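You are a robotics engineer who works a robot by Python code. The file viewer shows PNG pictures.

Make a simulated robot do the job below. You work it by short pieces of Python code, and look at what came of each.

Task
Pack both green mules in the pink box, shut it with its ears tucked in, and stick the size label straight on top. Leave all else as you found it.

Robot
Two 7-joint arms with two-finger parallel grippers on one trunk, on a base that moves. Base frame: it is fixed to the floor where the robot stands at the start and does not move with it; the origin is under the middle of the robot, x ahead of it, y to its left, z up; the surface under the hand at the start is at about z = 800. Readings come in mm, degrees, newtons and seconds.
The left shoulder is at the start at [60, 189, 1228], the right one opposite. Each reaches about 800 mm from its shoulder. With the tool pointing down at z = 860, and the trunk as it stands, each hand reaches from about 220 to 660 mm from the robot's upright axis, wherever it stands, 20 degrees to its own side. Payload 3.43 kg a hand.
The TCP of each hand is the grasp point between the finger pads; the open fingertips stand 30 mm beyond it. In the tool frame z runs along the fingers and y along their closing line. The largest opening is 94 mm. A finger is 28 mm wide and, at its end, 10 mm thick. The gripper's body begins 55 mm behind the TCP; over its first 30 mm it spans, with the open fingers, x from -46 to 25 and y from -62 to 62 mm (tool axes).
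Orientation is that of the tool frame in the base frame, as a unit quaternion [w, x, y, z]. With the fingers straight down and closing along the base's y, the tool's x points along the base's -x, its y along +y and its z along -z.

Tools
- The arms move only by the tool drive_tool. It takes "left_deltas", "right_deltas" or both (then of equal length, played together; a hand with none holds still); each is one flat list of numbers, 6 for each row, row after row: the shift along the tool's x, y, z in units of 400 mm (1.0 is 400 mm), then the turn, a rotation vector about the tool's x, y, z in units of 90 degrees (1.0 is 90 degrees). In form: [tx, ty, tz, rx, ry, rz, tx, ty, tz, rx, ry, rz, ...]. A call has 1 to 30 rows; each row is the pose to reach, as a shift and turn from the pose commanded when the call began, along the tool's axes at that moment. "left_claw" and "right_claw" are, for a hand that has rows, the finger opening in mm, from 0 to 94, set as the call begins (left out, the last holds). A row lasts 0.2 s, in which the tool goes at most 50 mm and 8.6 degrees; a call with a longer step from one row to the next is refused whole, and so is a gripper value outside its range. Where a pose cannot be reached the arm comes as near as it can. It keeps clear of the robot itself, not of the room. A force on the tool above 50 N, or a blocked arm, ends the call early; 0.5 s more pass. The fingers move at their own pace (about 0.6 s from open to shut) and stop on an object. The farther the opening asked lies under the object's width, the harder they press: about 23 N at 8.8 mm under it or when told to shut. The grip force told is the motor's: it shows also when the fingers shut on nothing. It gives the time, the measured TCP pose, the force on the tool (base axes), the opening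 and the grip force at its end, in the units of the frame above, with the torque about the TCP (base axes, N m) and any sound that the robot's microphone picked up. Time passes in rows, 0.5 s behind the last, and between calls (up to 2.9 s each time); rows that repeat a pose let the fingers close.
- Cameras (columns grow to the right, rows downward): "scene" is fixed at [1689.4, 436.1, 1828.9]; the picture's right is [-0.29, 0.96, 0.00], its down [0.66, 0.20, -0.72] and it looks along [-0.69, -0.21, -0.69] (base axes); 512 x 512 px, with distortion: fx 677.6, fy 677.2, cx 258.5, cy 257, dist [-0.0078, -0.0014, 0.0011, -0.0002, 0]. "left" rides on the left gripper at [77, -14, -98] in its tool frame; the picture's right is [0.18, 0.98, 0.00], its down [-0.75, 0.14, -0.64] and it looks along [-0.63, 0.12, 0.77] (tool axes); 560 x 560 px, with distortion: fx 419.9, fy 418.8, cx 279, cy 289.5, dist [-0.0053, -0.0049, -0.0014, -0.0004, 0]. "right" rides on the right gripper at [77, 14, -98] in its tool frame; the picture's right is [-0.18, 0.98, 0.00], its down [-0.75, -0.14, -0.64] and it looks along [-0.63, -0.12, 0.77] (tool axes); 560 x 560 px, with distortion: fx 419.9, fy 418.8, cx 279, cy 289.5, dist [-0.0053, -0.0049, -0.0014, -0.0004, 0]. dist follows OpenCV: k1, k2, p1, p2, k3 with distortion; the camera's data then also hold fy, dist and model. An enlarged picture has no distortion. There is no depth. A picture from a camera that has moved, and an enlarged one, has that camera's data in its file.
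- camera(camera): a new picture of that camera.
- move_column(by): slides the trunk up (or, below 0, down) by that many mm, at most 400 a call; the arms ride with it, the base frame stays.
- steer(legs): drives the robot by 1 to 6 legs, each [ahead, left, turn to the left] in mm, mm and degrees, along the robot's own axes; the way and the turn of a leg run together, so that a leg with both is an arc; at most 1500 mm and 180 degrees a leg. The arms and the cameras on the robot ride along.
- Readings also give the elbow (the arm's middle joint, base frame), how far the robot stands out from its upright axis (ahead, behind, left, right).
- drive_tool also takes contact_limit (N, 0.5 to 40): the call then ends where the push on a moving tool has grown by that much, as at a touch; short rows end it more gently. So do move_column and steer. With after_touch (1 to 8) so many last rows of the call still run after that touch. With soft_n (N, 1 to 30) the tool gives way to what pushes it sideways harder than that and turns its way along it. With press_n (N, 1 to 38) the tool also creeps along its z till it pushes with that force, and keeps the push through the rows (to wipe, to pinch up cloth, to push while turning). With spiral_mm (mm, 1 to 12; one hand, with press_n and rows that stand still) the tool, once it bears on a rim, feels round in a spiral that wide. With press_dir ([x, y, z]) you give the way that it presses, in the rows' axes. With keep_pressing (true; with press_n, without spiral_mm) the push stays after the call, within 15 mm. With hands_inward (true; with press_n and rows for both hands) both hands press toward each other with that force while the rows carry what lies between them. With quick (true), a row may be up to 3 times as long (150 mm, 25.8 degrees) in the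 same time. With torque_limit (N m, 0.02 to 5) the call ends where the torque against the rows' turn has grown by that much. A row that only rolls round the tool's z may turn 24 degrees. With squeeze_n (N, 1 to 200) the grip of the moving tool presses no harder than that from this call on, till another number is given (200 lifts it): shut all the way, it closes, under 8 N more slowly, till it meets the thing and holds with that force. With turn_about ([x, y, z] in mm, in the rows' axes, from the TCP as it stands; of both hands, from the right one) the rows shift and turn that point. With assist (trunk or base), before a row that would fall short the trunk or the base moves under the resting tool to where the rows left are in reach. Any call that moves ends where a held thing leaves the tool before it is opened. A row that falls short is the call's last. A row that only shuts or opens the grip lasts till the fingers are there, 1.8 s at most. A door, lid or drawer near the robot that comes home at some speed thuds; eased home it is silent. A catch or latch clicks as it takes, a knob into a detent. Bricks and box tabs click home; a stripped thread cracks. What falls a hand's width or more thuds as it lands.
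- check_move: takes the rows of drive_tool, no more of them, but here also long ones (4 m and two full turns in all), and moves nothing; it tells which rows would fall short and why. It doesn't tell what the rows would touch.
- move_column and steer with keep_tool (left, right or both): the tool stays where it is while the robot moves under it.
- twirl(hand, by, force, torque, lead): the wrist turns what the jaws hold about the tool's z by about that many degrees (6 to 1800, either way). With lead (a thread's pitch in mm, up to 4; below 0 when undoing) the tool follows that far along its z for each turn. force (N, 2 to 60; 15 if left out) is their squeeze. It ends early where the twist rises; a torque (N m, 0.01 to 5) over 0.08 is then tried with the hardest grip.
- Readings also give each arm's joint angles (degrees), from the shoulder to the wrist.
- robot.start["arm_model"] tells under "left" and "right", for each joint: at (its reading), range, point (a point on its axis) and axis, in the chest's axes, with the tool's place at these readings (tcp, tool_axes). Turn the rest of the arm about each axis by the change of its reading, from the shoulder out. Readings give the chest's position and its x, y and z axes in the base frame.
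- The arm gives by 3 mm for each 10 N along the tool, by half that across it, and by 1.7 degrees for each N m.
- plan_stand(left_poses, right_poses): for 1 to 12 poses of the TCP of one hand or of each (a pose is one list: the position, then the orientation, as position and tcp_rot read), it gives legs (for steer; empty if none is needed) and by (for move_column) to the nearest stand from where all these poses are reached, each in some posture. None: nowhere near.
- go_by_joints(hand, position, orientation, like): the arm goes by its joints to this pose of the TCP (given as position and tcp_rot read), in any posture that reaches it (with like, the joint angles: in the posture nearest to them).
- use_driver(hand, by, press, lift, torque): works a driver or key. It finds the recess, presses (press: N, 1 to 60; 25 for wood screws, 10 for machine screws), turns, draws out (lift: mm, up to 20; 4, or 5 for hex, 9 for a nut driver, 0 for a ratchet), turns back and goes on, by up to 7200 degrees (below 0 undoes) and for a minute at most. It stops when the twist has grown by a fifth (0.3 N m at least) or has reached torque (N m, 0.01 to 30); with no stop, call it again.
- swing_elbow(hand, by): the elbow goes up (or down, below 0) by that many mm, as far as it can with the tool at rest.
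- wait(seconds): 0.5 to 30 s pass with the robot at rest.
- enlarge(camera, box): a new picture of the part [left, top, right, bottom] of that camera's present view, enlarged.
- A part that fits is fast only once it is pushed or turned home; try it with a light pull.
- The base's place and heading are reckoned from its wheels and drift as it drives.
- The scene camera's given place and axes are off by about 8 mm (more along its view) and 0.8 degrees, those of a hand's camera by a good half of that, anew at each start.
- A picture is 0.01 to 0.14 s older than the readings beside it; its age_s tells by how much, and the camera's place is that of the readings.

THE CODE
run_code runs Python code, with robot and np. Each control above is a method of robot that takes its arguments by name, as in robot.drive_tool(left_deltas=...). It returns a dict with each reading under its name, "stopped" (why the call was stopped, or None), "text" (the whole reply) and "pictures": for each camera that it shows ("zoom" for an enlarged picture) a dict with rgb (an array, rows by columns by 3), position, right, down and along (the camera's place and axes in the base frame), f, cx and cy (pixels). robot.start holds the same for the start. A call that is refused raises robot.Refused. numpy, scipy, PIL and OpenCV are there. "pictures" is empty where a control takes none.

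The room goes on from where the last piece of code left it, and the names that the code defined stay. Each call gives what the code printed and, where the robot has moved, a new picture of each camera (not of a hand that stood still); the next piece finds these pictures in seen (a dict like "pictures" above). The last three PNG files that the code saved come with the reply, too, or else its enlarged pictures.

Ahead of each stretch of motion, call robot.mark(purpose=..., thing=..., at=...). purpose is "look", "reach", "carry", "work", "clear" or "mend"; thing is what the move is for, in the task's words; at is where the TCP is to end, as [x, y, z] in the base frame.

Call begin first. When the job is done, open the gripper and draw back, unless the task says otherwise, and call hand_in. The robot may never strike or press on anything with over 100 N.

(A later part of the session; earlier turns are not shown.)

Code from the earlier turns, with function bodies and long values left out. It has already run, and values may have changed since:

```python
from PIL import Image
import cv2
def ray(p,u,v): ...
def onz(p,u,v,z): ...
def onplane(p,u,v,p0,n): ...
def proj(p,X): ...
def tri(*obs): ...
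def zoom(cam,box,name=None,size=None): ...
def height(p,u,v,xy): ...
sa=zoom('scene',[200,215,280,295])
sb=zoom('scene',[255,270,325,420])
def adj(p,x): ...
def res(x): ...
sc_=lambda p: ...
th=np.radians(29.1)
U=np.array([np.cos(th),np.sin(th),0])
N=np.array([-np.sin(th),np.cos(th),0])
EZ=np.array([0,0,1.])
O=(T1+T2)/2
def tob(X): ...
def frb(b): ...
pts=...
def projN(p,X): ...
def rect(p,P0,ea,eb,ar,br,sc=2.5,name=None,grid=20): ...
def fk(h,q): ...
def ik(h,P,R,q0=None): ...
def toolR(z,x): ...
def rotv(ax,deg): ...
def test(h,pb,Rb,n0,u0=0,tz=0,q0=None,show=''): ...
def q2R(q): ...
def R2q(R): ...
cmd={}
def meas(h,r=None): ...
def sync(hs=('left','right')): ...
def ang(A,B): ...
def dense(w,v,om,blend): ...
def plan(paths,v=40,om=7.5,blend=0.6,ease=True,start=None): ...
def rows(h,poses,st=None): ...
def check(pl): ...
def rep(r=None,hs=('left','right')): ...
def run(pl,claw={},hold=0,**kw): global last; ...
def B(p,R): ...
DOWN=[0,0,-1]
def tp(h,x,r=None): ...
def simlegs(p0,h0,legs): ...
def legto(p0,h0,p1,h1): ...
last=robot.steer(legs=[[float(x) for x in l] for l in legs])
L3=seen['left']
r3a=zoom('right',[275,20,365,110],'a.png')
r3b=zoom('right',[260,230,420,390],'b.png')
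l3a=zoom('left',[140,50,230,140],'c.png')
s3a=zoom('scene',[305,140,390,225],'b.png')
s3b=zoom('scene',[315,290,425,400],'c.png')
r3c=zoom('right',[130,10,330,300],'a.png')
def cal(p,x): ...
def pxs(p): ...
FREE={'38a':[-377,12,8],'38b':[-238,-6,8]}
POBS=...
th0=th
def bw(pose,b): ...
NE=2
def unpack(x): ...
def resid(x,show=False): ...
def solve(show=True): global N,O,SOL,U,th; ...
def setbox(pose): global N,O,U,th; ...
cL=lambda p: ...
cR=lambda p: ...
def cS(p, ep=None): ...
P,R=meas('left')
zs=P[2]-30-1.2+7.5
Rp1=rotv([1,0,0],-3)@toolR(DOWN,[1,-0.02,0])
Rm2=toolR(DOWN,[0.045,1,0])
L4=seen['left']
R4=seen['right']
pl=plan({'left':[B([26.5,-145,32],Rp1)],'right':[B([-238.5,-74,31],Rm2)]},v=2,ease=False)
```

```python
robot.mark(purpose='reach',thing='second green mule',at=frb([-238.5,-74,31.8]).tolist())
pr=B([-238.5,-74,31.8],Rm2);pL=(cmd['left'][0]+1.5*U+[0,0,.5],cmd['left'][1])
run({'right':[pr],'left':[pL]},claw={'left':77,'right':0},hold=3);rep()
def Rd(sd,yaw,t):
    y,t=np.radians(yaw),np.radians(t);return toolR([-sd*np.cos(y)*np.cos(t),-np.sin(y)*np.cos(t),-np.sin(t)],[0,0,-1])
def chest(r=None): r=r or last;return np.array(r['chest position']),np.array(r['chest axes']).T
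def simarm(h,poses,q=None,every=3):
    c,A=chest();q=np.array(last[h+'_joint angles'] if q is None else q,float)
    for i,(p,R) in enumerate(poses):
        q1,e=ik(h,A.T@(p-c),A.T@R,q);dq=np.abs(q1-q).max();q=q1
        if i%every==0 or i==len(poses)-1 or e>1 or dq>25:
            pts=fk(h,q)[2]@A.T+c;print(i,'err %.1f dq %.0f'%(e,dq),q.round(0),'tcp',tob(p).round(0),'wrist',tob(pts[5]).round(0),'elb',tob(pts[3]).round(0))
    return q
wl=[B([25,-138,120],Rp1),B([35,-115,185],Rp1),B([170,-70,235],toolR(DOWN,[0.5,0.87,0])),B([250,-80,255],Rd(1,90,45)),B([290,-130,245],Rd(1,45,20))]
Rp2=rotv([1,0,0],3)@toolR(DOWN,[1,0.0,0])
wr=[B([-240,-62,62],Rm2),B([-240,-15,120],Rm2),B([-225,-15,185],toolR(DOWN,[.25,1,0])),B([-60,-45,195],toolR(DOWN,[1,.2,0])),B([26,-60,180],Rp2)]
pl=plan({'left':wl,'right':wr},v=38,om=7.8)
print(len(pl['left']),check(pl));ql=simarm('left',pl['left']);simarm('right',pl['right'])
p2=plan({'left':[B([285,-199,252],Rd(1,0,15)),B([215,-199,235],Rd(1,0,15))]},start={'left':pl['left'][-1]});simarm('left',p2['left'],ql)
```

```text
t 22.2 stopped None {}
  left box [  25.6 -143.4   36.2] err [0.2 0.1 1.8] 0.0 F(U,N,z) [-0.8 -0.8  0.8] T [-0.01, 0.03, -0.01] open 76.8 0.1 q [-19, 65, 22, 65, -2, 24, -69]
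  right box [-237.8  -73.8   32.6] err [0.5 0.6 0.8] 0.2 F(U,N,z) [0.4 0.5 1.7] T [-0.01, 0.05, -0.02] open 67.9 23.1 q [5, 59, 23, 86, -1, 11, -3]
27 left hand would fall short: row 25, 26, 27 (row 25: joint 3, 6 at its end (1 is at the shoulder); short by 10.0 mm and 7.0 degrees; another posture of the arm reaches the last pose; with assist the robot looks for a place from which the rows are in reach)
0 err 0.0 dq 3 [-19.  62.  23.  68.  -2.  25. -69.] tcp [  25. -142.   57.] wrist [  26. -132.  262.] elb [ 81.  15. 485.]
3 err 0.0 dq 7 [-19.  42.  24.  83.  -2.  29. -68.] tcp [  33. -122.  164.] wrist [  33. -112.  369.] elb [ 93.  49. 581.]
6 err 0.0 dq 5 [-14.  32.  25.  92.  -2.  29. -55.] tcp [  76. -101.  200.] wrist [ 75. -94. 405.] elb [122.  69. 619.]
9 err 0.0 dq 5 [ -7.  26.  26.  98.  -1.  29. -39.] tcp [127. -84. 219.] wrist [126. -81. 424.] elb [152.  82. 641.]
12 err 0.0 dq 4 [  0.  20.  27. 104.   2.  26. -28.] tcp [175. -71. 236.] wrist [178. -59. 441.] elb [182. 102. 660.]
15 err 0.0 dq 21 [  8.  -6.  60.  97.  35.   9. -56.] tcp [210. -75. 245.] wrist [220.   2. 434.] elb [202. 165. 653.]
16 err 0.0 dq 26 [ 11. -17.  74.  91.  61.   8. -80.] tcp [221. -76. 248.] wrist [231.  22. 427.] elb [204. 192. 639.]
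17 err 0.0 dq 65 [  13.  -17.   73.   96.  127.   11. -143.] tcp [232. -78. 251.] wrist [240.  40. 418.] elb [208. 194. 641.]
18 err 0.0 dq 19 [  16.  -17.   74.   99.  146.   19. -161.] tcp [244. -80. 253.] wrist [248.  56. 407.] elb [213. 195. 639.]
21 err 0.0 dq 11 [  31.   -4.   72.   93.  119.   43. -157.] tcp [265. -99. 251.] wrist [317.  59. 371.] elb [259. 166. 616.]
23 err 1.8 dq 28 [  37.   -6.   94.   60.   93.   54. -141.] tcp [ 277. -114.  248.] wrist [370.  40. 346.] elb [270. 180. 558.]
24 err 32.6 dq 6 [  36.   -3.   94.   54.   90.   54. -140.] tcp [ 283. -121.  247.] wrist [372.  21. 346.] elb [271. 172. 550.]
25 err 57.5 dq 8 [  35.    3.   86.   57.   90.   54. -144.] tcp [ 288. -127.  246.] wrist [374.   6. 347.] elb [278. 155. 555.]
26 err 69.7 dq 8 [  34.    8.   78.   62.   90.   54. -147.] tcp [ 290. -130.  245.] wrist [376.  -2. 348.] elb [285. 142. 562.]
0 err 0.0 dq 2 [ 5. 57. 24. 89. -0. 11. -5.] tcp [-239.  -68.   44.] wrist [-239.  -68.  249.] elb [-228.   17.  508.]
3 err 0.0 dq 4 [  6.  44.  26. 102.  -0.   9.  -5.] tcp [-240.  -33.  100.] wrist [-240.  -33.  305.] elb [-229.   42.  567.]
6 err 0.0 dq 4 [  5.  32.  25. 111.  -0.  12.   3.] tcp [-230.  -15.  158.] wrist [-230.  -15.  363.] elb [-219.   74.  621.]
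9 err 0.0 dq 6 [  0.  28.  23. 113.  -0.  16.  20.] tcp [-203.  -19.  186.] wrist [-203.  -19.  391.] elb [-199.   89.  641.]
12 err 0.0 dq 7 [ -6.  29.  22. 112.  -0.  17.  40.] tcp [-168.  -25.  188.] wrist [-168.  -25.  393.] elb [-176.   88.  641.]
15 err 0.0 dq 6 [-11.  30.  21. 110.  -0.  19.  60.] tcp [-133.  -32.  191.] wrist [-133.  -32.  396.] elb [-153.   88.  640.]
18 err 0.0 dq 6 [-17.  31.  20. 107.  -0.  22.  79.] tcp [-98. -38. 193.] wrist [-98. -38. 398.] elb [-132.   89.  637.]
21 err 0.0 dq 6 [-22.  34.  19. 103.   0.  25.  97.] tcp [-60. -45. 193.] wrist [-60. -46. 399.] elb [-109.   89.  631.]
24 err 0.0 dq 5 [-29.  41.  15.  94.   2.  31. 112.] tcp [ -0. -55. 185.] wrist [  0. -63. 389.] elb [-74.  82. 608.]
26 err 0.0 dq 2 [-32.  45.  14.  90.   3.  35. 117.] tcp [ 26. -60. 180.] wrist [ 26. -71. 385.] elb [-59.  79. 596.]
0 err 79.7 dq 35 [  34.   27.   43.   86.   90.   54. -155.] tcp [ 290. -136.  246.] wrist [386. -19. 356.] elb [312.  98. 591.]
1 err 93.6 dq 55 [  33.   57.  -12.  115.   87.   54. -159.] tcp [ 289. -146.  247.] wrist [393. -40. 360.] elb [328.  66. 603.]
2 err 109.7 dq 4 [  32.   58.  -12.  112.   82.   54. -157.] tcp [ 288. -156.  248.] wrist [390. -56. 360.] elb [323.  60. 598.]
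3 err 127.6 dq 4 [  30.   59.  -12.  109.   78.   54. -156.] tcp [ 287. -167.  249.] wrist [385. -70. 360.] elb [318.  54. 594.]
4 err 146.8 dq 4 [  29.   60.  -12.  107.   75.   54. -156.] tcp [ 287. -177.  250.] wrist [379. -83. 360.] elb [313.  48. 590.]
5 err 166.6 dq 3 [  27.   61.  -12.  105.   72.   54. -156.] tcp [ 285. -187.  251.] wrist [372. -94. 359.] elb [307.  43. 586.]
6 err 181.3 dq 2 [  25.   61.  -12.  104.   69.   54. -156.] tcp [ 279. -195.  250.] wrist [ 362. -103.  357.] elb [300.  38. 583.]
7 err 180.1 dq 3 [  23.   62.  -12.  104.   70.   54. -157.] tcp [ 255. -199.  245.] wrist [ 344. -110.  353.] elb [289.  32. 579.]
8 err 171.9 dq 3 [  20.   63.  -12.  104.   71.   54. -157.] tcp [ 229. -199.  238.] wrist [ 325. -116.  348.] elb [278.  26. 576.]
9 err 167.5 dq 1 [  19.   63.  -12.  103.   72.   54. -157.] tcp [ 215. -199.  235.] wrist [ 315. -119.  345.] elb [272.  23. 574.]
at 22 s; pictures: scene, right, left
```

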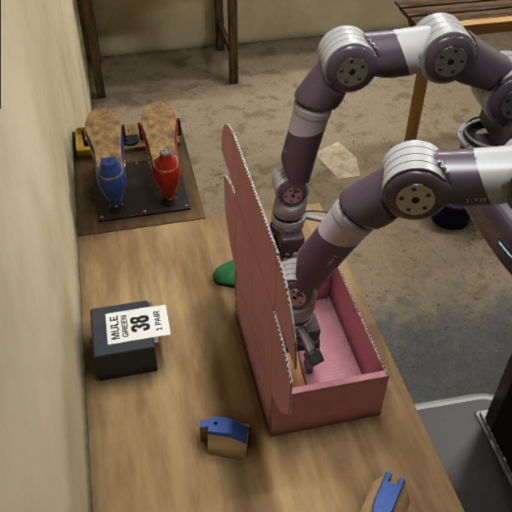

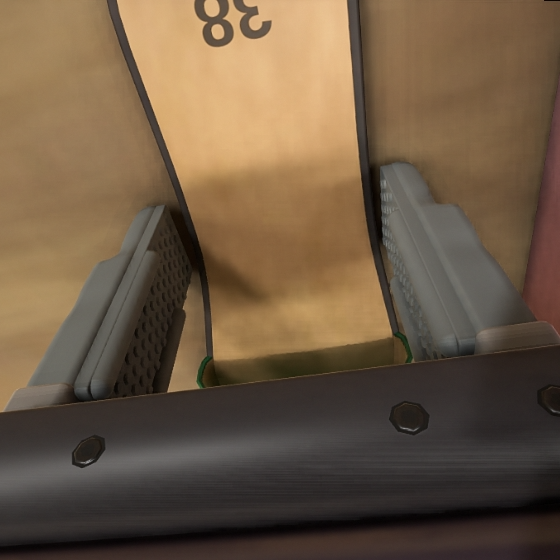

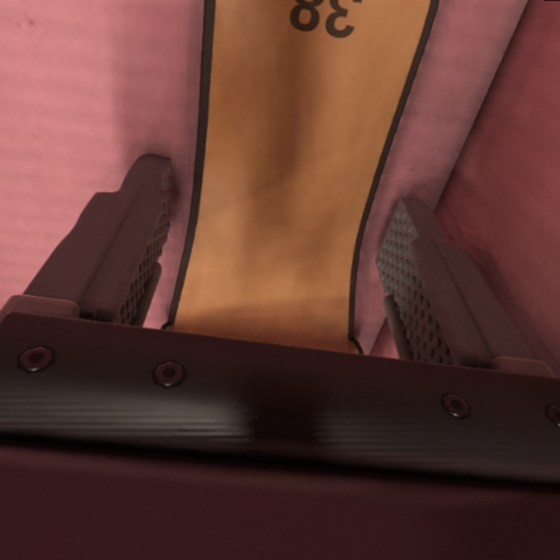

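```python
print('base',tob(np.r_[last['robot x, y, heading'][:2],0]),last['robot x, y, heading'][2]-np.degrees(th)+90)
wl=[B([25,-138,120],Rp1),B([35,-115,185],Rp1),B([180,-70,235],toolR(DOWN,[0.1,1,0])),B([186,-90,250],Rd(1,90,62)),B([205,-115,255],Rd(1,88,35)),B([275,-135,255],Rd(1,55,20))]
pl=plan({'left':wl,'right':wr},v=40,om=8.2,blend=.4)
print(len(pl['left']),check(pl));ql=simarm('left',pl['left'],every=2)
p2=plan({'left':[B([285,-199,252],Rd(1,0,15)),B([215,-199,235],Rd(1,0,15))]},start={'left':pl['left'][-1]});q2=simarm('left',p2['left'],ql,every=1)
```

```text
base [  -1.6  365.  -800. ] -1.8439847902878341
27 every row is in reach
0 err 0.0 dq 3 [-19.  62.  23.  68.  -2.  25. -69.] tcp [  25. -142.   58.] wrist [  26. -132.  263.] elb [ 81.  15. 486.]
2 err 0.0 dq 7 [-19.  48.  23.  78.  -2.  28. -68.] tcp [  28. -132.  136.] wrist [  28. -121.  341.] elb [ 88.  36. 555.]
4 err 0.0 dq 4 [-18.  37.  24.  87.  -2.  30. -64.] tcp [  44. -112.  188.] wrist [  44. -102.  393.] elb [102.  61. 603.]
6 err 0.0 dq 6 [-15.  33.  25.  91.  -2.  29. -51.] tcp [  72. -104.  198.] wrist [ 70. -95. 403.] elb [119.  67. 616.]
8 err 0.0 dq 6 [-11.  30.  26.  94.  -2.  29. -38.] tcp [ 99. -95. 207.] wrist [ 97. -89. 412.] elb [135.  73. 628.]
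10 err 0.0 dq 6 [ -7.  27.  26.  97.  -1.  29. -26.] tcp [127. -87. 217.] wrist [125. -83. 422.] elb [152.  80. 639.]
12 err 0.0 dq 6 [ -3.  24.  26.  99.  -1.  30. -15.] tcp [154. -78. 226.] wrist [153. -76. 431.] elb [168.  88. 648.]
14 err 0.0 dq 4 [  1.  21.  27. 102.   0.  28.  -5.] tcp [179. -72. 235.] wrist [179. -65. 440.] elb [183.  99. 658.]
16 err 0.0 dq 11 [  1.  13.  32. 110.   2.   8.  -3.] tcp [184. -82. 244.] wrist [185. -23. 440.] elb [186. 123. 671.]
18 err 0.0 dq 12 [  3.   9.  38. 115.  -2. -15.   2.] tcp [189. -95. 251.] wrist [190.  17. 423.] elb [189. 133. 670.]
20 err 0.0 dq 12 [  6.   9.  46. 116.  -7. -40.   2.] tcp [ 201. -109.  254.] wrist [205.  45. 388.] elb [200. 124. 650.]
22 err 0.0 dq 16 [ 19.  14.  49. 112. -30. -54.   4.] tcp [ 225. -121.  255.] wrist [261.  52. 360.] elb [243. 110. 626.]
24 err 0.0 dq 14 [ 32.  24.  45. 103. -61. -61.   9.] tcp [ 256. -130.  255.] wrist [340.  38. 338.] elb [301. 103. 600.]
26 err 0.0 dq 5 [ 38.  31.  41.  95. -76. -66.  13.] tcp [ 275. -135.  255.] wrist [385.  23. 325.] elb [330.  99. 581.]
0 err 0.0 dq 6 [ 38.  34.  39.  92. -81. -67.  16.] tcp [ 276. -140.  255.] wrist [398.  10. 324.] elb [335.  95. 575.]
1 err 0.0 dq 9 [ 38.  39.  35.  86. -90. -70.  22.] tcp [ 277. -148.  254.] wrist [417. -14. 321.] elb [343.  86. 564.]
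2 err 0.0 dq 8 [ 38.  44.  31.  80. -98. -73.  26.] tcp [ 278. -156.  254.] wrist [434. -40. 319.] elb [349.  77. 550.]
3 err 0.0 dq 7 [  38.   50.   27.   73. -104.  -78.   31.] tcp [ 280. -164.  254.] wrist [449. -68. 316.] elb [353.  66. 533.]
4 err 0.0 dq 8 [  37.   56.   23.   66. -110.  -83.   35.] tcp [ 281. -172.  253.] wrist [462. -97. 313.] elb [356.  55. 514.]
5 err 0.0 dq 9 [  36.   64.   18.   57. -114.  -89.   40.] tcp [ 282. -181.  253.] wrist [ 471. -127.  311.] elb [357.  44. 490.]
6 err 0.0 dq 10 [  34.   72.   11.   47. -117.  -97.   44.] tcp [ 283. -189.  252.] wrist [ 478. -158.  308.] elb [356.  33. 459.]
7 err 0.0 dq 10 [  33.   82.    5.   37. -119. -104.   49.] tcp [ 279. -196.  251.] wrist [ 477. -186.  305.] elb [351.  24. 425.]
8 err 0.0 dq 3 [  30.   83.    4.   36. -119. -104.   49.] tcp [ 257. -199.  245.] wrist [ 455. -198.  298.] elb [339.  17. 419.]
9 err 0.0 dq 5 [  28.   79.    8.   41. -118. -100.   46.] tcp [ 229. -199.  239.] wrist [ 427. -199.  292.] elb [325.  12. 431.]
10 err 0.0 dq 2 [  26.   78.    9.   43. -117.  -98.   45.] tcp [ 215. -199.  235.] wrist [ 413. -199.  288.] elb [318.  10. 436.]
at 22 s; pictures: scene
```

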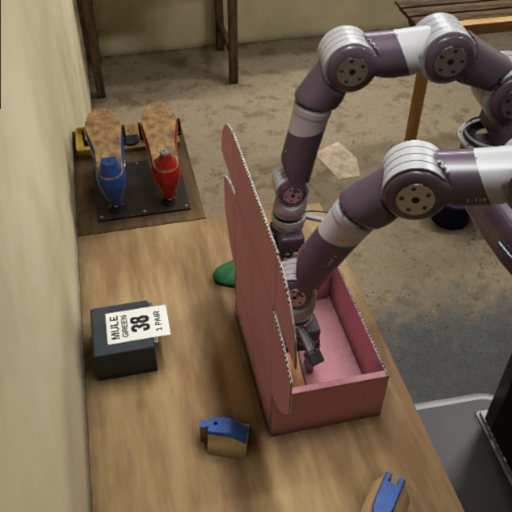

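```python
robot.mark(purpose='carry',thing='second green mule',at=frb([26,-56,36]).tolist())
run(pl);rep()
```

```text
t 29.0 stopped None {}
  left box [ 275.2 -134.4  256.6] err [-0.   0.6  1.6] 0.2 F(U,N,z) [ 0.6 -1.   0. ] T [0.0, 0.01, -0.01] open 76.8 0.0 q [38, 31, 41, 96, -75, -66, 13]
  right box [ 27.  -60.2 179.4] err [ 1.   0.3 -0.6] 0.2 F(U,N,z) [-0.6 -0.1 -2. ] T [0.0, -0.12, -0.03] open 67.9 22.8 q [-31, 43, 17, 88, 3, 35, 117]
at 29 s; pictures: scene, right, left
```

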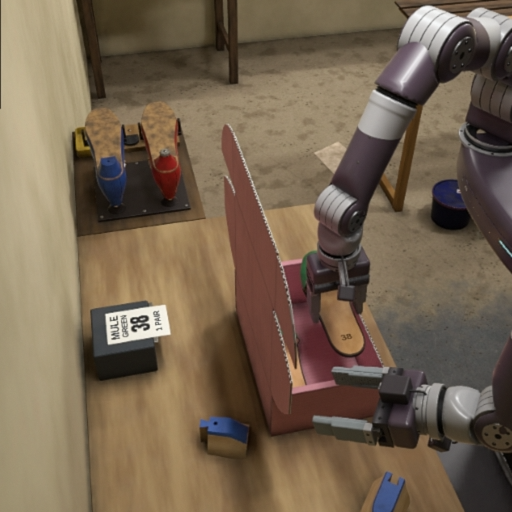

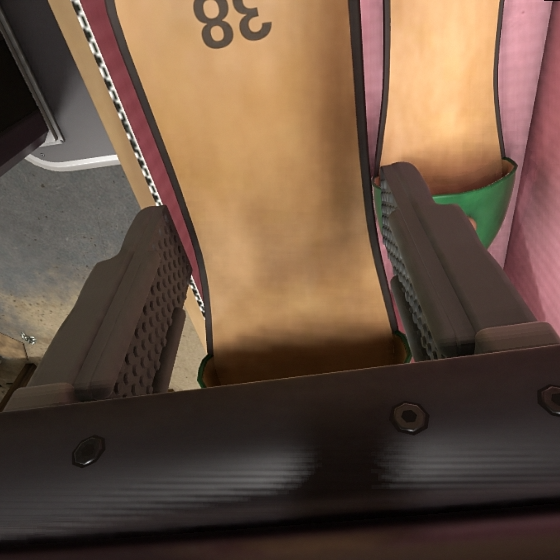

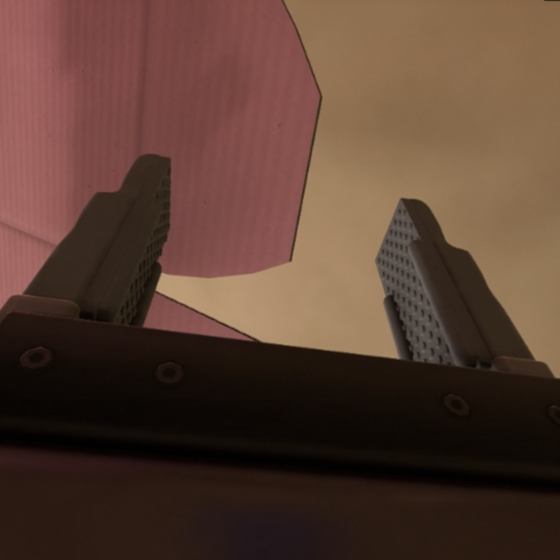

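```python
L5=seen['left'];R5=seen['right'];S5=seen['scene']
print('dust bot',*[(tob(a),b) for a,b in [tri((cL(L5),321,97),(cS(sb),255,491))]]);print('dust top',*[(tob(a),b) for a,b in [tri((cL(L5),292,261),(cS(sb),262,385))]])
P,R=meas('right');p0=P+R@[0,0,25]
print('mule2 now',[tob(onplane(cR(R5),*uv,p0,R[:,2])) for uv in [(231,16),(104,0),(358,0),(194,230),(378,210),(205,355),(402,330)]])
s5=zoom('scene',[280,240,390,370],'a.png')
print('mule1',[tob(onz(cR(R5),*uv,810)) for uv in [(384,0),(505,0),(383,100),(503,100),(376,178),(512,160)]])
print('back wall foot',[tob(onz(cR(R5),*uv,802.6)) for uv in [(546,5),(506,260)]],'front top',[tob(onz(cR(R5),*uv,915)) for uv in [(72,0),(157,205)]])
```

```text
dust bot (array([ 244.8, -200.2,  202. ]), [0.6, 0.6])
dust top (array([ 244.9, -200.7,  275.5]), [0.0, 0.0])
mule2 now [array([ 89.9, -60.8, 154.4]), array([ 98.7, -32.2, 156. ]), array([ 87.5, -90.9, 152.8]), array([ 34.4, -33.4, 155.9]), array([ 30.6, -93.3, 152.5]), array([-25.3, -18.7, 156.6]), array([ -25.6, -100.5,  152. ])]
mule1 [array([  69.9, -115.3,   10. ]), array([  59.1, -175.3,   10. ]), array([  20.8, -113.1,   10. ]), array([   9.2, -180.9,   10. ]), array([ -27.6, -107. ,   10. ]), array([ -29.1, -191.3,   10. ])]
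back wall foot [array([  52. , -199. ,    2.6]), array([-114.6, -202.1,    2.6])] front top [array([100.1,  -4.7, 115. ]), array([ 25.9,  -4.7, 115. ])]
at 29 s; pictures: a.png
```

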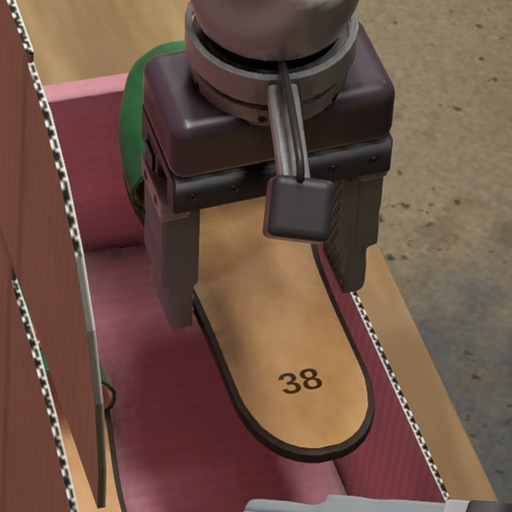

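```python
run(plan({'right':[B([25,-58,120],Rp2),B([25,-58,42],Rp2)]},v=30));rep(hs=['right'])
if not last['stopped']:
    run(plan({'right':[B([25,-58,32],Rp2)]},v=2.5,ease=False),contact_limit=3);rep(hs=['right'])
```

```text
t 30.6 stopped None {}
  right box [ 24.5 -57.6  40.6] err [-0.6  0.1 -1.4] 0.2 F(U,N,z) [-0.1 -0.6 -1.6] T [-0.03, -0.09, -0.03] open 67.9 23.2 q [-31, 63, 20, 75, 4, 24, 116]
t: 31.8
left_position: [1138.1, 409.7, 1056.6]
left_tcp_rot: [0.384, 0.609, 0.547, -0.427]
left_wrist_force: [0.7, 0.7, -0.3]
left_torque: [-0.01, 0.0, 0.0]
left_opening: 76.8
left_gripper_force: 0.1
left_joint angles: [37.6, 30.7, 40.9, 95.9, -75.3, -66.5, 12.7]
left_elbow: [1072.8, 642.2, 1385.9]
right_position: [881.7, 355.8, 837.9]
right_tcp_rot: [-0.025, 0.968, 0.248, -0.007]
right_wrist_force: [0.0, 0.5, 0.8]
right_torque: [-0.05, 0.02, 0.01]
right_opening: 67.9
right_gripper_force: 23.1
right_joint angles: [-31.3, 63.6, 20.4, 74.9, 3.4, 23.7, 116.2]
right_elbow: [775.5, 415.6, 1285.3]
r
t 31.8 stopped stopped in row 4 (right hand): the force on the tool changed by as much as was asked; the commanded pose now lies on the row's line, as far along as the tool got {}
  right box [ 24.8 -58.5  37.9] err [0. 0. 0.] 0.0 F(U,N,z) [0.2 0.4 0.8] T [-0.03, 0.04, 0.01] open 67.9 23.1 q [-31, 64, 20, 75, 3, 24, 116]
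at 32 s; pictures: scene, right
```

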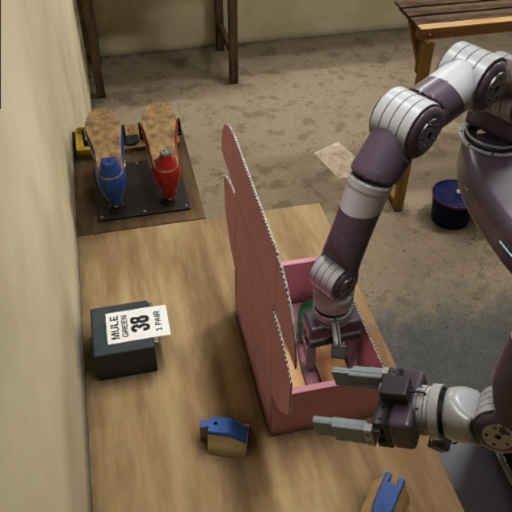

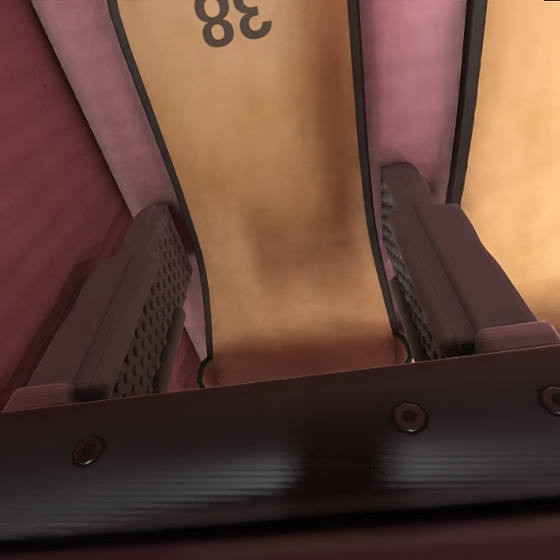

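```python
robot.mark(purpose='clear',thing='second green mule',at=frb([-275,-135,255]).tolist())
run({'right':[cmd['right']]},claw={'right':75},hold=1)
wr=[B([25,-62,120],Rp2),B([15,-66,190],Rp2),B([-182,-70,235],toolR(DOWN,[0.02,1,0])),B([-191,-90,250],Rd(-1,90,62)),B([-208,-115,255],Rd(-1,88,35)),B([-275,-135,255],Rd(-1,55,20))]
pl=plan({'right':wr},v=40,om=8.2,blend=.4)
ck=check(pl);print(len(pl['right']),ck);qr=simarm('right',pl['right'],every=4)
if 'every row' in ck and abs(qr[4]-75)<20: run(pl);rep()
```

```text
28 every row is in reach
0 err 0.0 dq 3 [-31.  60.  20.  77.   3.  25. 116.] tcp [ 25. -59.  61.] wrist [ 25. -70. 266.] elb [-41.  48. 503.]
4 err 0.0 dq 6 [-28.  40.  18.  89.   2.  35. 110.] tcp [  4. -66. 192.] wrist [  4. -76. 397.] elb [-73.  80. 606.]
8 err 0.0 dq 10 [-20.  34.  19.  96.   0.  32.  71.] tcp [-66. -68. 208.] wrist [-64. -74. 413.] elb [-114.   84.  630.]
12 err 0.0 dq 11 [-10.  29.  20. 101.  -1.  30.  30.] tcp [-136.  -69.  224.] wrist [-134.  -71.  429.] elb [-157.   91.  647.]
16 err 0.0 dq 10 [ -2.  22.  23. 108.  -0.  16.   1.] tcp [-185.  -78.  241.] wrist [-185.  -39.  442.] elb [-186.  115.  667.]
20 err 0.0 dq 12 [  1.  15.  35. 118.  -6. -30.   2.] tcp [-200. -103.  253.] wrist [-203.   35.  404.] elb [-197.  126.  661.]
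24 err 0.0 dq 15 [ 22.  25.  39. 110. -46. -58.   6.] tcp [-243. -125.  255.] wrist [-304.   46.  349.] elb [-278.  105.  614.]
27 err 0.0 dq 5 [ 33.  36.  33.  97. -75. -66.  13.] tcp [-275. -135.  255.] wrist [-385.   23.  325.] elb [-332.  100.  581.]
at 33 s; pictures: scene, right
```

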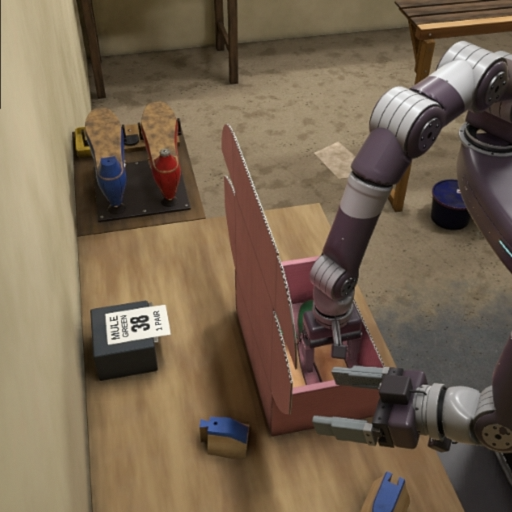

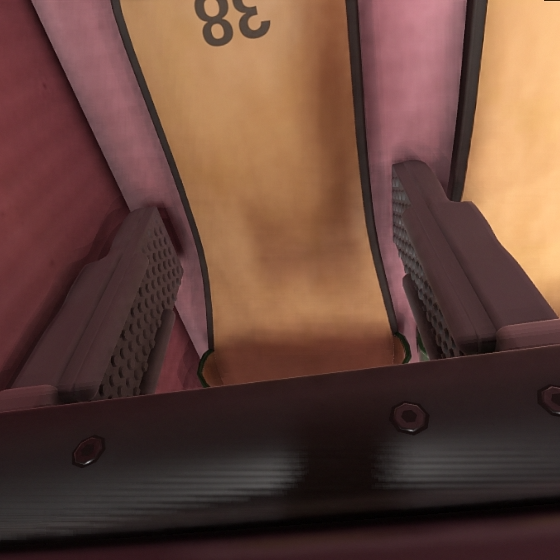

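```python
robot.mark(purpose='reach',thing='right side flap of the lid',at=frb([-275,-135,255]).tolist())
run(pl);rep()
R6=robot.camera(camera='right')['pictures']['right']
s6=zoom('scene',[270,245,400,400],'a.png')
```

```text
t 39.1 stopped None {}
  left box [ 274.8 -135.1  257.9] err [-0.1 -0.2  2.9] 0.3 F(U,N,z) [ 0.9  0.6 -0.5] T [-0.01, 0.02, -0.01] open 76.8 0.1 q [38, 31, 41, 96, -75, -66, 13]
  right box [-273.5 -135.8  254.8] err [ 1.7 -0.  -0.2] 0.4 F(U,N,z) [-0.6  0.7  0. ] T [-0.04, -0.0, -0.02] open 75.1 0.1 q [32, 34, 36, 96, -74, -66, 13]
at 39 s; pictures: scene, right, a.png
```

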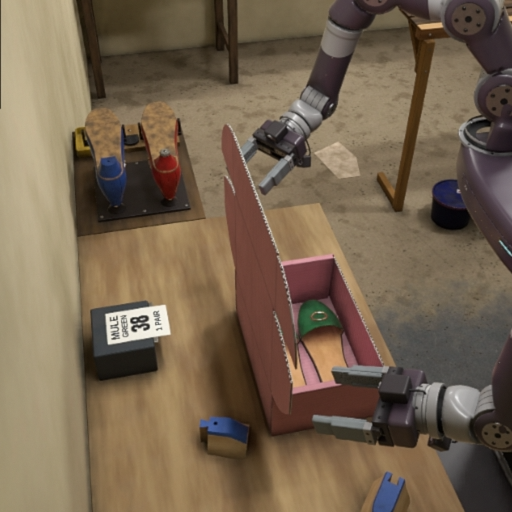

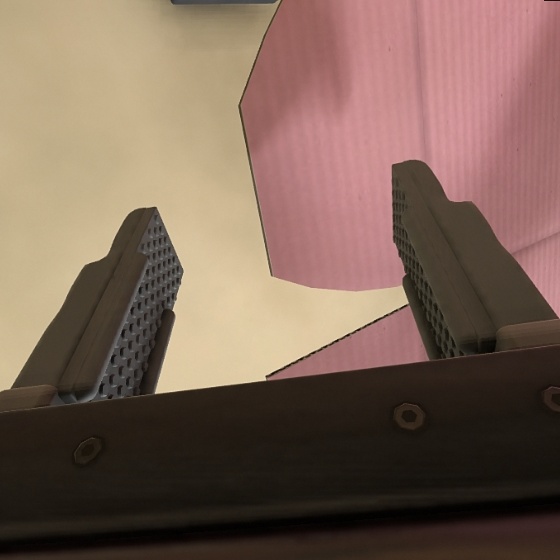

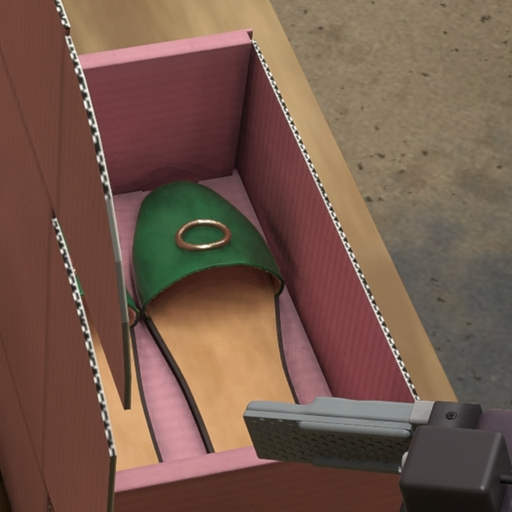

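```python
L6=robot.camera(camera='left')['pictures']['left'];S6=robot.camera(camera='scene')['pictures']['scene']
print('box corner',tob(onz(cS(s6),251,30,915)))
a=rect(cL(L6),frb([0,-199.5,0]),U,EZ,(280,80),(380,140),2.5);b=rect(cR(R6),frb([0,-199.5,0]),U,EZ,(-80,-280),(380,140),2.5)
Image.fromarray(np.hstack([a,b])).save('a.png')
for nm,(p,u,v) in pts.items():
    print(nm,tob(onplane(cS(p),u,v,frb([0,-201.7,115]),N)))
print('R',[tob(onplane(cR(R6),*uv,frb([0,-199.3,0]),N)) for uv in [(240,105),(272,275),(415,0),(426,150),(515,250),(560,232),(266,377),(408,306)]])
print('L',[tob(onplane(cL(L6),*uv,frb([0,-199.3,0]),N)) for uv in [(321,97),(292,261),(147,0),(138,150),(55,247),(0,221),(263,342),(157,292)]])
```

```text
box corner [-153.3   -0.7  115. ]
hinge_near [ 151.3 -201.7  119.2]
crease_near [ 139.1 -201.7  311. ]
dust_top_near [ 245.3 -201.7  276.3]
dust_bot_near [ 246.7 -201.7  204.1]
ear_tip_near [ 260.1 -201.7  326.7]
ear2 [ 249.6 -201.7  366.4]
ear3 [ 235.9 -201.7  386.5]
ear4 [ 219.6 -201.7  405.6]
crease_far [-141.9 -201.7  305.5]
dust_top_far [-242.  -201.7  274.3]
ear_tip_far [-264.  -201.7  318. ]
flap_top_far [-152.5 -201.7  427.7]
ear_top_far [-206.7 -201.7  408.6]
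hinge_far [-150.  -201.7  117.3]
flap_top_near [ 149.4 -201.7  428.8]
R [array([-243.2, -199.3,  199.6]), array([-243.3, -199.3,  273.2]), array([-137.2, -199.3,  162.2]), array([-136. , -199.3,  233.8]), array([ -53.1, -199.3,  313.7]), array([   4.6, -199.3,  315.4]), array([-256.9, -199.3,  321.8]), array([-159. , -199.3,  318.7])]
L [array([ 242.2, -199.3,  201.9]), array([ 243. , -199.3,  274.9]), array([ 134.3, -199.3,  166.4]), array([ 134. , -199.3,  240.4]), array([  55.5, -199.3,  319.2]), array([ -15.7, -199.3,  317.4]), array([ 235. , -199.3,  322.1]), array([ 157. , -199.3,  319.8])]
at 39 s; pictures: a.png
```

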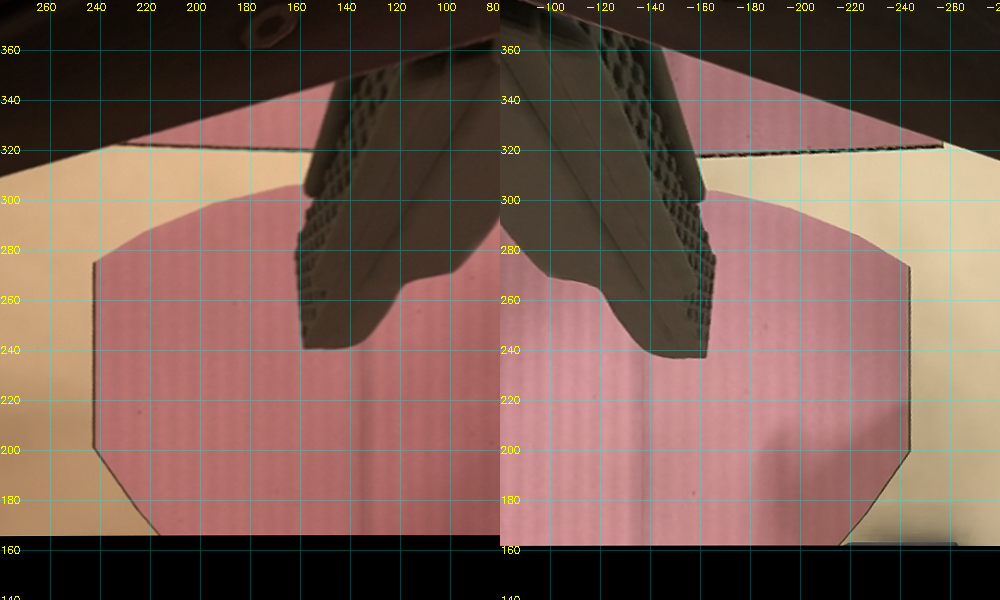

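```python
from scipy.spatial import cKDTree
from matplotlib.path import Path as MP
```

```text
Traceback (most recent call last):
  File "code31", line 3, in <module>
    from matplotlib.path import Path as MP
ModuleNotFoundError: No module named 'matplotlib'
at 39 s; pictures: none, as the robot has not moved
```

```python
from scipy.spatial import cKDTree
def boxpts(x,y,z,d=5):
    g=np.stack(np.meshgrid(*[np.linspace(a,b,max(2,int(abs(b-a)/d)+1)) for a,b in(x,y,z)],indexing='ij'),-1)
    m=np.zeros(g.shape[:3],bool);m[[0,-1]]=1;m[:,[0,-1]]=1;m[:,:,[0,-1]]=1;return g[m]
def handpts(h,op):
    cy=-14 if h=='left' else 14
    a=np.linspace(0,2*np.pi,36);zz=np.arange(-240,-99,8)
    return dict(fingers=np.vstack([boxpts((-14,14),(s_*op/2,s_*(op/2+10)),(5,30),3) for s_ in(1,-1)]+[boxpts((-14,14),(s_*op/2,s_*(op/2+15)),(-55,5),3) for s_ in(1,-1)]),
      body=np.vstack([boxpts((-25,25),(-48,48),(-100,-55)),boxpts((-46,-25),(-16,16),(-95,-55))]),
      wrist=np.array([[40*np.cos(t),40*np.sin(t),z] for t in a for z in zz]),
      cam=np.vstack([boxpts((65,100),(cy-16,cy+16),(-122,-88)),boxpts((35,70),(cy-8,cy+8),(-135,-112))]))
def poly(v,d=3):
    v=np.array(v,np.float32);g=np.stack(np.meshgrid(np.arange(v[:,0].min(),v[:,0].max()+.1,d),np.arange(v[:,1].min(),v[:,1].max()+.1,d)),-1).reshape(-1,2)
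    return g[[cv2.pointPolygonTest(v,(float(a),float(b)),False)>=0 for a,b in g]]
HN,HZ,LL,FL,DC,EC=-200.5,116,200.5,112,137,147.7
DUST=poly([(0,2),(25,8),(55,25),(80,50),(107,84),(107,158),(85,171),(55,182),(20,190),(0,192)]) # w,s
EAR=poly([(0,2),(112,6),(103,50),(88,70),(72,90),(40,105),(0,112)])
def lidax(a): a=np.radians(a);return np.array([0,np.sin(a),np.cos(a)]),np.array([0,np.cos(a),-np.sin(a)])
EU=np.array([1.,0,0]);Hh=np.array([0,HN,HZ])
def panels(al,ga,du,ea):
    d,n=lidax(al);d2,n2=lidax(al+ga);F=Hh+LL*d;o={}
    g=poly([(-DC,0),(DC,0),(DC,LL),(-DC,LL)],4);o['lid']=Hh+g[:,:1]*EU+g[:,1:]*d
    g=poly([(-EC,0),(EC,0),(EC,FL),(-EC,FL)],4);o['flap']=F+g[:,:1]*EU+g[:,1:]*d2
    c,s_=np.cos(np.radians(du)),np.sin(np.radians(du));o['dust']=np.vstack([Hh+sd*DC*EU+DUST[:,:1]*(sd*c*EU+s_*n)+DUST[:,1:]*d for sd in(1,-1)])
    c,s_=np.cos(np.radians(ea)),np.sin(np.radians(ea));o['ear']=np.vstack([F+sd*EC*EU+EAR[:,:1]*(sd*c*EU+s_*n2)+EAR[:,1:]*d2 for sd in(1,-1)])
    return o
TRAY=cKDTree(np.vstack([boxpts((140,153),(-200,0),(0,115),4),boxpts((-153,-140),(-200,0),(0,115),4),boxpts((-150,150),(-3,0),(0,115),4),boxpts((-150,150),(-201,-198),(0,115),4)]))
def clear(h,pb,Rb,op,state):
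    T={k:cKDTree(v) for k,v in panels(*state).items()};T['tray']=TRAY;o={}
    for part,P in handpts(h,op).items():
        X=P@Rb.T+pb
        for k,t in T.items():
            dd=t.query(X)[0].min()
            if dd<25:o[part+'-'+k]=round(float(dd))
        m=X[:,1]<70
        if m.any() and X[m,2].min()<25:o[part+'-table']=round(float(X[m,2].min()))
    return o
def dustpose(sd,ph,al=0):
    f=np.clip((ph-15)/80,0,1);w=78-18*f;z=236+32*f;t=15+45*f;p=np.radians(ph)
    P=np.array([sd*(DC+w*np.cos(p)),HN+w*np.sin(p),z]);Ra=rotv(EU,-al)
    return Hh+Ra@(P-Hh),Ra@Rd(sd,ph,t)
for ph,al in [(0,0),(15,0),(30,0),(50,0),(70,0),(94,0),(94,20),(94,40),(94,55),(94,60)]:
    P,R=dustpose(1,ph,al);print(ph,al,P.round(0),clear('left',P,R,8,(al,0,ph,0)))
pa=plan({h:[B([sd*287,HN,254],Rd(sd,0,15)),B(*dustpose(sd,0))] for h,sd in(('left',1),('right',-1))},v=25,om=7.5,blend=.4)
print(check(pa));qa=simarm('right',pa['right'],every=20)
pf=plan({h:[B(*dustpose(sd,ph)) for ph in np.linspace(0,94,20)[1:]]+[B(*dustpose(sd,94,al)) for al in np.linspace(0,58,10)[1:]] for h,sd in(('left',1),('right',-1))},v=25,om=7,blend=0,start={h:pa[h][-1] for h in pa})
print(check({h:pa[h]+pf[h] for h in pa}));simarm('right',pf['right'],qa);
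```

```text
0 0 [ 215. -200.  236.] {'fingers-dust': 4, 'body-dust': 19}
15 0 [ 212. -180.  236.] {'fingers-dust': 4, 'body-dust': 19}
30 0 [ 202. -163.  242.] {'fingers-dust': 4, 'body-dust': 15}
50 0 [ 182. -147.  250.] {'fingers-dust': 4, 'body-dust': 13}
70 0 [ 159. -139.  258.] {'fingers-dust': 4, 'body-dust': 16}
94 0 [ 133. -140.  268.] {'fingers-dust': 4}
94 20 [133. -92. 238.] {'fingers-dust': 4}
94 40 [133. -57. 194.] {'fingers-dust': 4}
94 55 [133. -42. 154.] {'fingers-dust': 4, 'fingers-tray': 22, 'body-tray': 23}
94 60 [133. -39. 140.] {'fingers-dust': 4, 'fingers-tray': 9, 'body-tray': 14}
every row is in reach
0 err 0.0 dq 6 [ 33.  38.  34.  92. -81. -67.  17.] tcp [-276. -140.  255.] wrist [-398.    9.  324.] elb [-335.   99.  574.]
7 err 1.8 dq 22 [  28.  102.  -12.   20. -115. -110.   62.] tcp [-284. -199.  253.] wrist [-481. -191.  307.] elb [-346.   39.  363.]
11 err 0.0 dq 2 [  22.   86.   -1.   42. -116.  -99.   48.] tcp [-215. -200.  236.] wrist [-413. -200.  289.] elb [-316.   18.  421.]
every row is in reach
0 err 0.0 dq 9 [  23.   79.    3.   51. -115.  -94.   44.] tcp [-215. -195.  236.] wrist [-412. -181.  289.] elb [-320.   21.  447.]
3 err 0.0 dq 9 [  24.   56.   16.   80. -101.  -74.   29.] tcp [-207. -170.  239.] wrist [-384.  -93.  309.] elb [-316.   46.  533.]
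6 err 0.0 dq 8 [ 20.  39.  24. 100. -81. -56.  20.] tcp [-191. -153.  247.] wrist [-324.  -35.  349.] elb [-282.   72.  596.]
9 err 0.0 dq 10 [  9.  26.  28. 111. -53. -40.  16.] tcp [-172. -142.  254.] wrist [-251.   -7.  386.] elb [-231.   96.  637.]
12 err 0.0 dq 12 [ -3.  19.  29. 111. -21. -20.  11.] tcp [-151. -138.  261.] wrist [-180.  -10.  418.] elb [-183.  117.  660.]
14 err 0.0 dq 29 [-10.  26.  15. 115.  26. -10. -19.] tcp [-138. -139.  266.] wrist [-139.  -27.  437.] elb [-159.  114.  670.]
15 err 0.0 dq 19 [-12.  30.   7. 119.  45. -11. -32.] tcp [-133. -136.  266.] wrist [-125.  -27.  439.] elb [-151.  111.  673.]
18 err 0.0 dq 16 [-17.  28.  28. 127.  17. -56.   3.] tcp [-133.  -88.  233.] wrist [-125.   75.  357.] elb [-130.   93.  630.]
21 err 0.0 dq 12 [-22.  45.  47. 115.  22. -98.  13.] tcp [-133.  -54.  186.] wrist [-126.  143.  245.] elb [-94.  57. 502.]
24 err 0.0 dq 10 [ -25.   58.   61.   89.   28. -114.   16.] tcp [-133.  -40.  145.] wrist [-126.  165.  151.] elb [-87.  75. 405.]
at 39 s; pictures: scene
```

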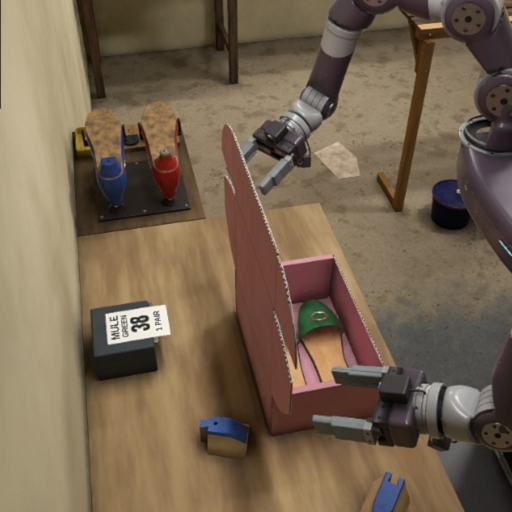

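```python
HS=(('left',1),('right',-1))
def dustpose(sd,ph,al=0):
    f=np.clip((ph-15)/80,0,1);w=79-17*f;z=236+32*f;t=15+40*f;p=np.radians(ph)
    P=np.array([sd*(DC+w*np.cos(p)),HN+w*np.sin(p),z]);Ra=rotv(EU,-al)
    return Hh+Ra@(P-Hh),Ra@Rd(sd,ph,t)
pa=plan({h:[B([sd*279,HN+3,252],Rd(sd,4,15)),B(*dustpose(sd,0))] for h,sd in HS},v=25,om=7.5,blend=.4)
Mx=np.array([U,N,EZ])
for p,R in pa['left']: print(tob(p).round(0),clear('left',tob(p),Mx@R,32,(0,0,0,0)))
robot.mark(purpose='reach',thing='side flaps of the pink box lid',at=frb(dustpose(1,0)[0]).tolist())
run(pa,claw={'left':32,'right':32},hold=2);rep()
```

```text
[ 275. -140.  255.] {}
[ 276. -149.  254.] {}
[ 276. -158.  254.] {'fingers-dust': 20}
[ 277. -167.  253.] {'fingers-dust': 15}
[ 278. -176.  253.] {'fingers-dust': 11}
[ 278. -184.  253.] {'fingers-dust': 12}
[ 278. -193.  252.] {'fingers-dust': 14}
[ 267. -198.  249.] {'fingers-dust': 15}
[ 244. -199.  243.] {'fingers-dust': 15}
[ 225. -200.  238.] {'fingers-dust': 15}
[ 216. -200.  236.] {'fingers-dust': 16, 'body-dust': 20}
t 42.4 stopped None {}
  left box [ 218.1 -200.4  235.9] err [ 1.8  1.1 -0.1] 0.3 F(U,N,z) [-0.3  0.1  0.1] T [-0.0, 0.04, 0.05] open 31.9 0.1 q [26, 77, 10, 43, -117, -98, 44]
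  right box [-215.9 -198.6  234. ] err [-0.8  1.7 -2. ] 0.1 F(U,N,z) [ 0.   0.4 -0.5] T [-0.01, 0.0, 0.0] open 31.7 0.1 q [22, 82, 5, 39, -117, -99, 48]
at 42 s; pictures: scene, right, left
```

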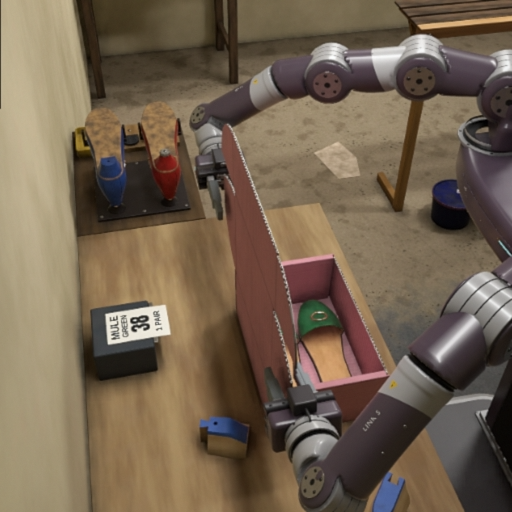

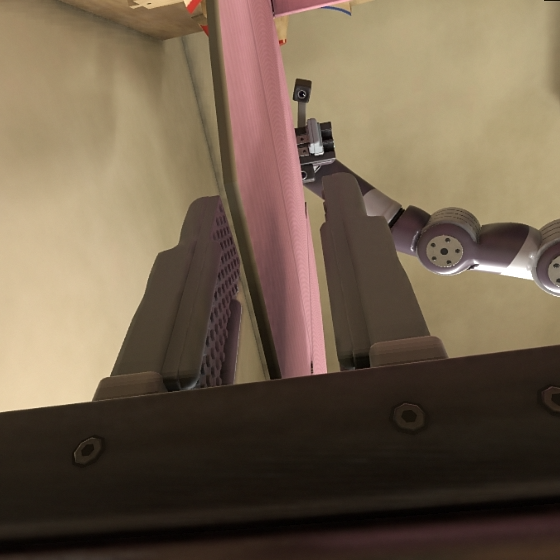

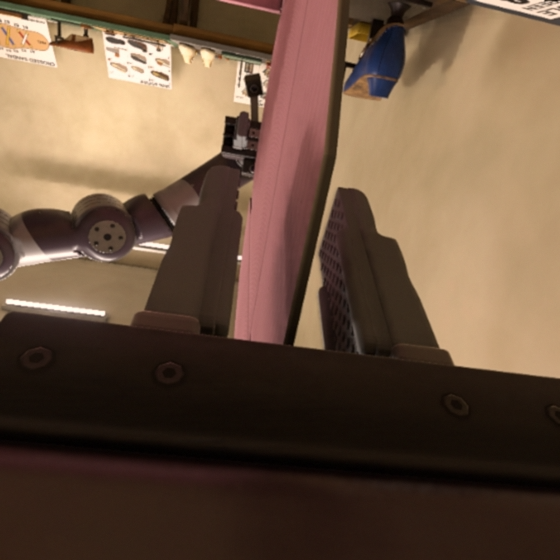

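```python
L7=seen['left'];R7=seen['right']
print([tob(onplane(cL(L7),*uv,frb([243.5,0,0]),U)) for uv in [(332,168),(289,344),(310,255)]])
print([tob(onplane(cR(R7),*uv,frb([-243.5,0,0]),U)) for uv in [(227,183),(277,380),(252,280)]])
print(tri((cL(L7),329,168),(cL(L6),320,97)),tri((cR(R7),231,183),(cR(R6),241,105)))
print(tob(tri((cL(L7),329,168),(cL(L6),320,97))[0]),tob(tri((cR(R7),231,183),(cR(R6),241,105))[0]))
print(robot.camera(camera='left')['text'][:300])
```

```text
[array([ 243.5, -202. ,  204.9]), array([ 243.5, -201.1,  249.2]), array([ 243.5, -201.4,  224.8])]
[array([-243.5, -200.7,  200.3]), array([-243.5, -199.8,  248.7]), array([-243.5, -200.2,  221.6])]
(array([1140.1,  334.5, 1003.5]), [1.8, 1.8]) (array([ 715.4,  103.1, 1000.1]), [0.5, 0.5])
[ 241.1 -201.4  203.5] [-242.5 -200.   200.1]
taken
at 42 s; pictures: none, as the robot has not moved
```

```python
HN=-200.8;Hh=np.array([0,HN,HZ])
robot.mark(purpose='work',thing='side flaps of the pink box lid',at=frb(dustpose(1,94)[0]).tolist())
pf=plan({h:[B(*dustpose(sd,ph)) for ph in np.linspace(0,94,20)] for h,sd in HS},v=20,om=6,blend=0)
pf={h:[B(*dustpose(sd,0))]+pf[h] for h,sd in HS}
run(pf,claw={'left':8,'right':8},hold=3);rep();print(last['text'])
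```

```text
t 47.4 stopped None {}
  left box [ 133.2 -137.6  269. ] err [-0.   1.2  1.4] 0.1 F(U,N,z) [ 0.4 -0.  -0.6] T [-0.01, 0.02, -0.03] open 8.0 0.8 q [-10, 14, 34, 108, 41, -14, -28]
  right box [-132.8 -138.7  266.4] err [-0.1 -0.1 -1.2] 0.4 F(U,N,z) [-0.4  0.  -0.5] T [0.01, -0.03, 0.04] open 8.1 0.8 q [-13, 19, 27, 109, 40, -13, -27]
t: 47.4
left_position: [1014.8, 338.5, 1069.0]
left_tcp_rot: [0.268, 0.457, 0.835, -0.146]
left_wrist_force: [0.4, 0.2, -0.6]
left_mean force: [0.97, 0.52, -0.91]
left_torque: [-0.02, 0.01, -0.03]
left_opening: 8.0
left_gripper_force: 0.8
left_joint angles: [-9.5, 13.8, 33.6, 108.2, 41.0, -13.6, -27.7]
left_elbow: [906.9, 577.3, 1467.5]
right_position: [782.1, 209.6, 1066.4]
right_tcp_rot: [0.257, 0.513, 0.803, -0.161]
right_wrist_force: [-0.4, -0.2, -0.5]
right_mean force: [-0.52, -0.44, -0.66]
right_torque: [0.02, -0.02, 0.04]
right_opening: 8.1
right_gripper_force: 0.8
right_joint angles: [-12.9, 19.4, 27.4, 108.7, 40.3, -13.0, -27.3]
right_elbow: [641.8, 432.0, 1464.6]
left joints allow a turn about the tool's z of: [150.0, -290.0]
right joints allow a turn about the tool's z of: [300.0, -150.0]
trunk travel left (down, up): [-802.0, 188.0]
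robot x, y, heading: [654.8, 714.4, -63.1]
stands out: [537.0, 257.0, 264.0, 267.0]
chest position: [659.7, 713.6, 1231.9]
chest axes: [[0.4512, -0.8924, -0.0017], [0.8924, 0.4512, -0.0001], [0.0009, -0.0014, 1.0]]
at 47 s; pictures: scene, right, left
```

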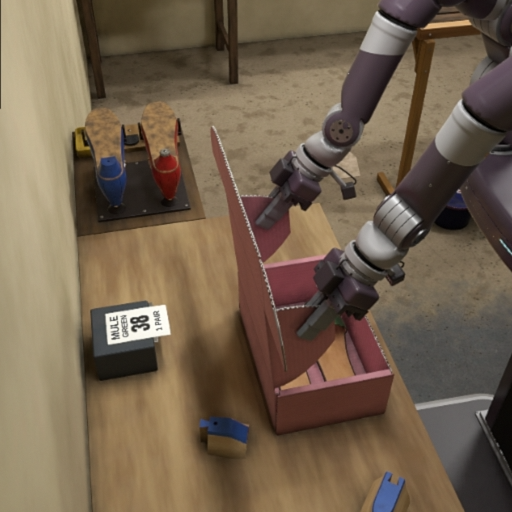

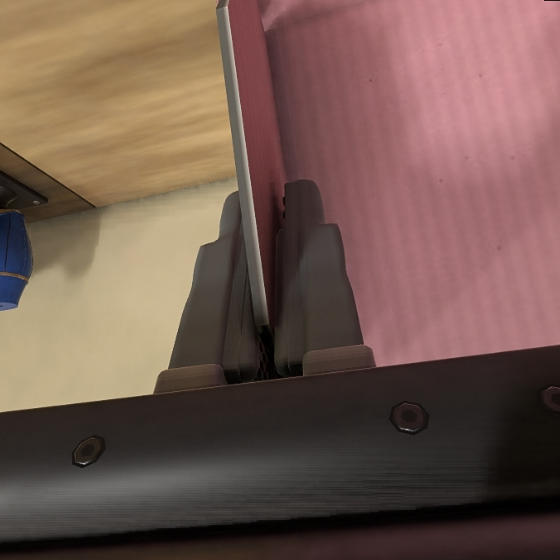

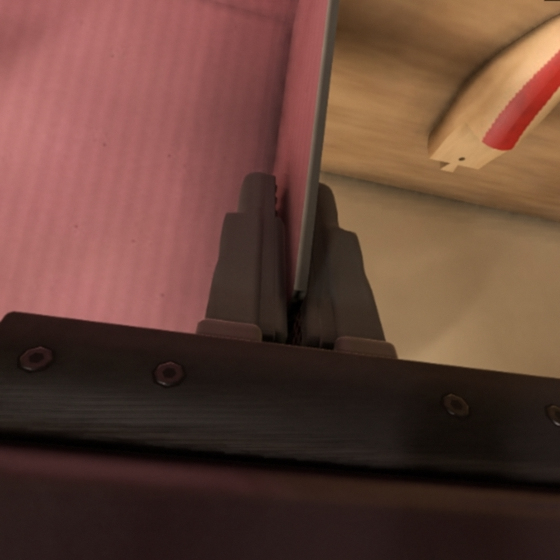

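```python
L8=seen['left'];R8=seen['right']
s8a=zoom('scene',[262,330,402,440],'a.png');s8b=zoom('scene',[230,215,360,345],'b.png');s8c=zoom('scene',[195,115,335,395],'c.png')
```

```text
at 47 s; pictures: a.png, b.png, c.png
```

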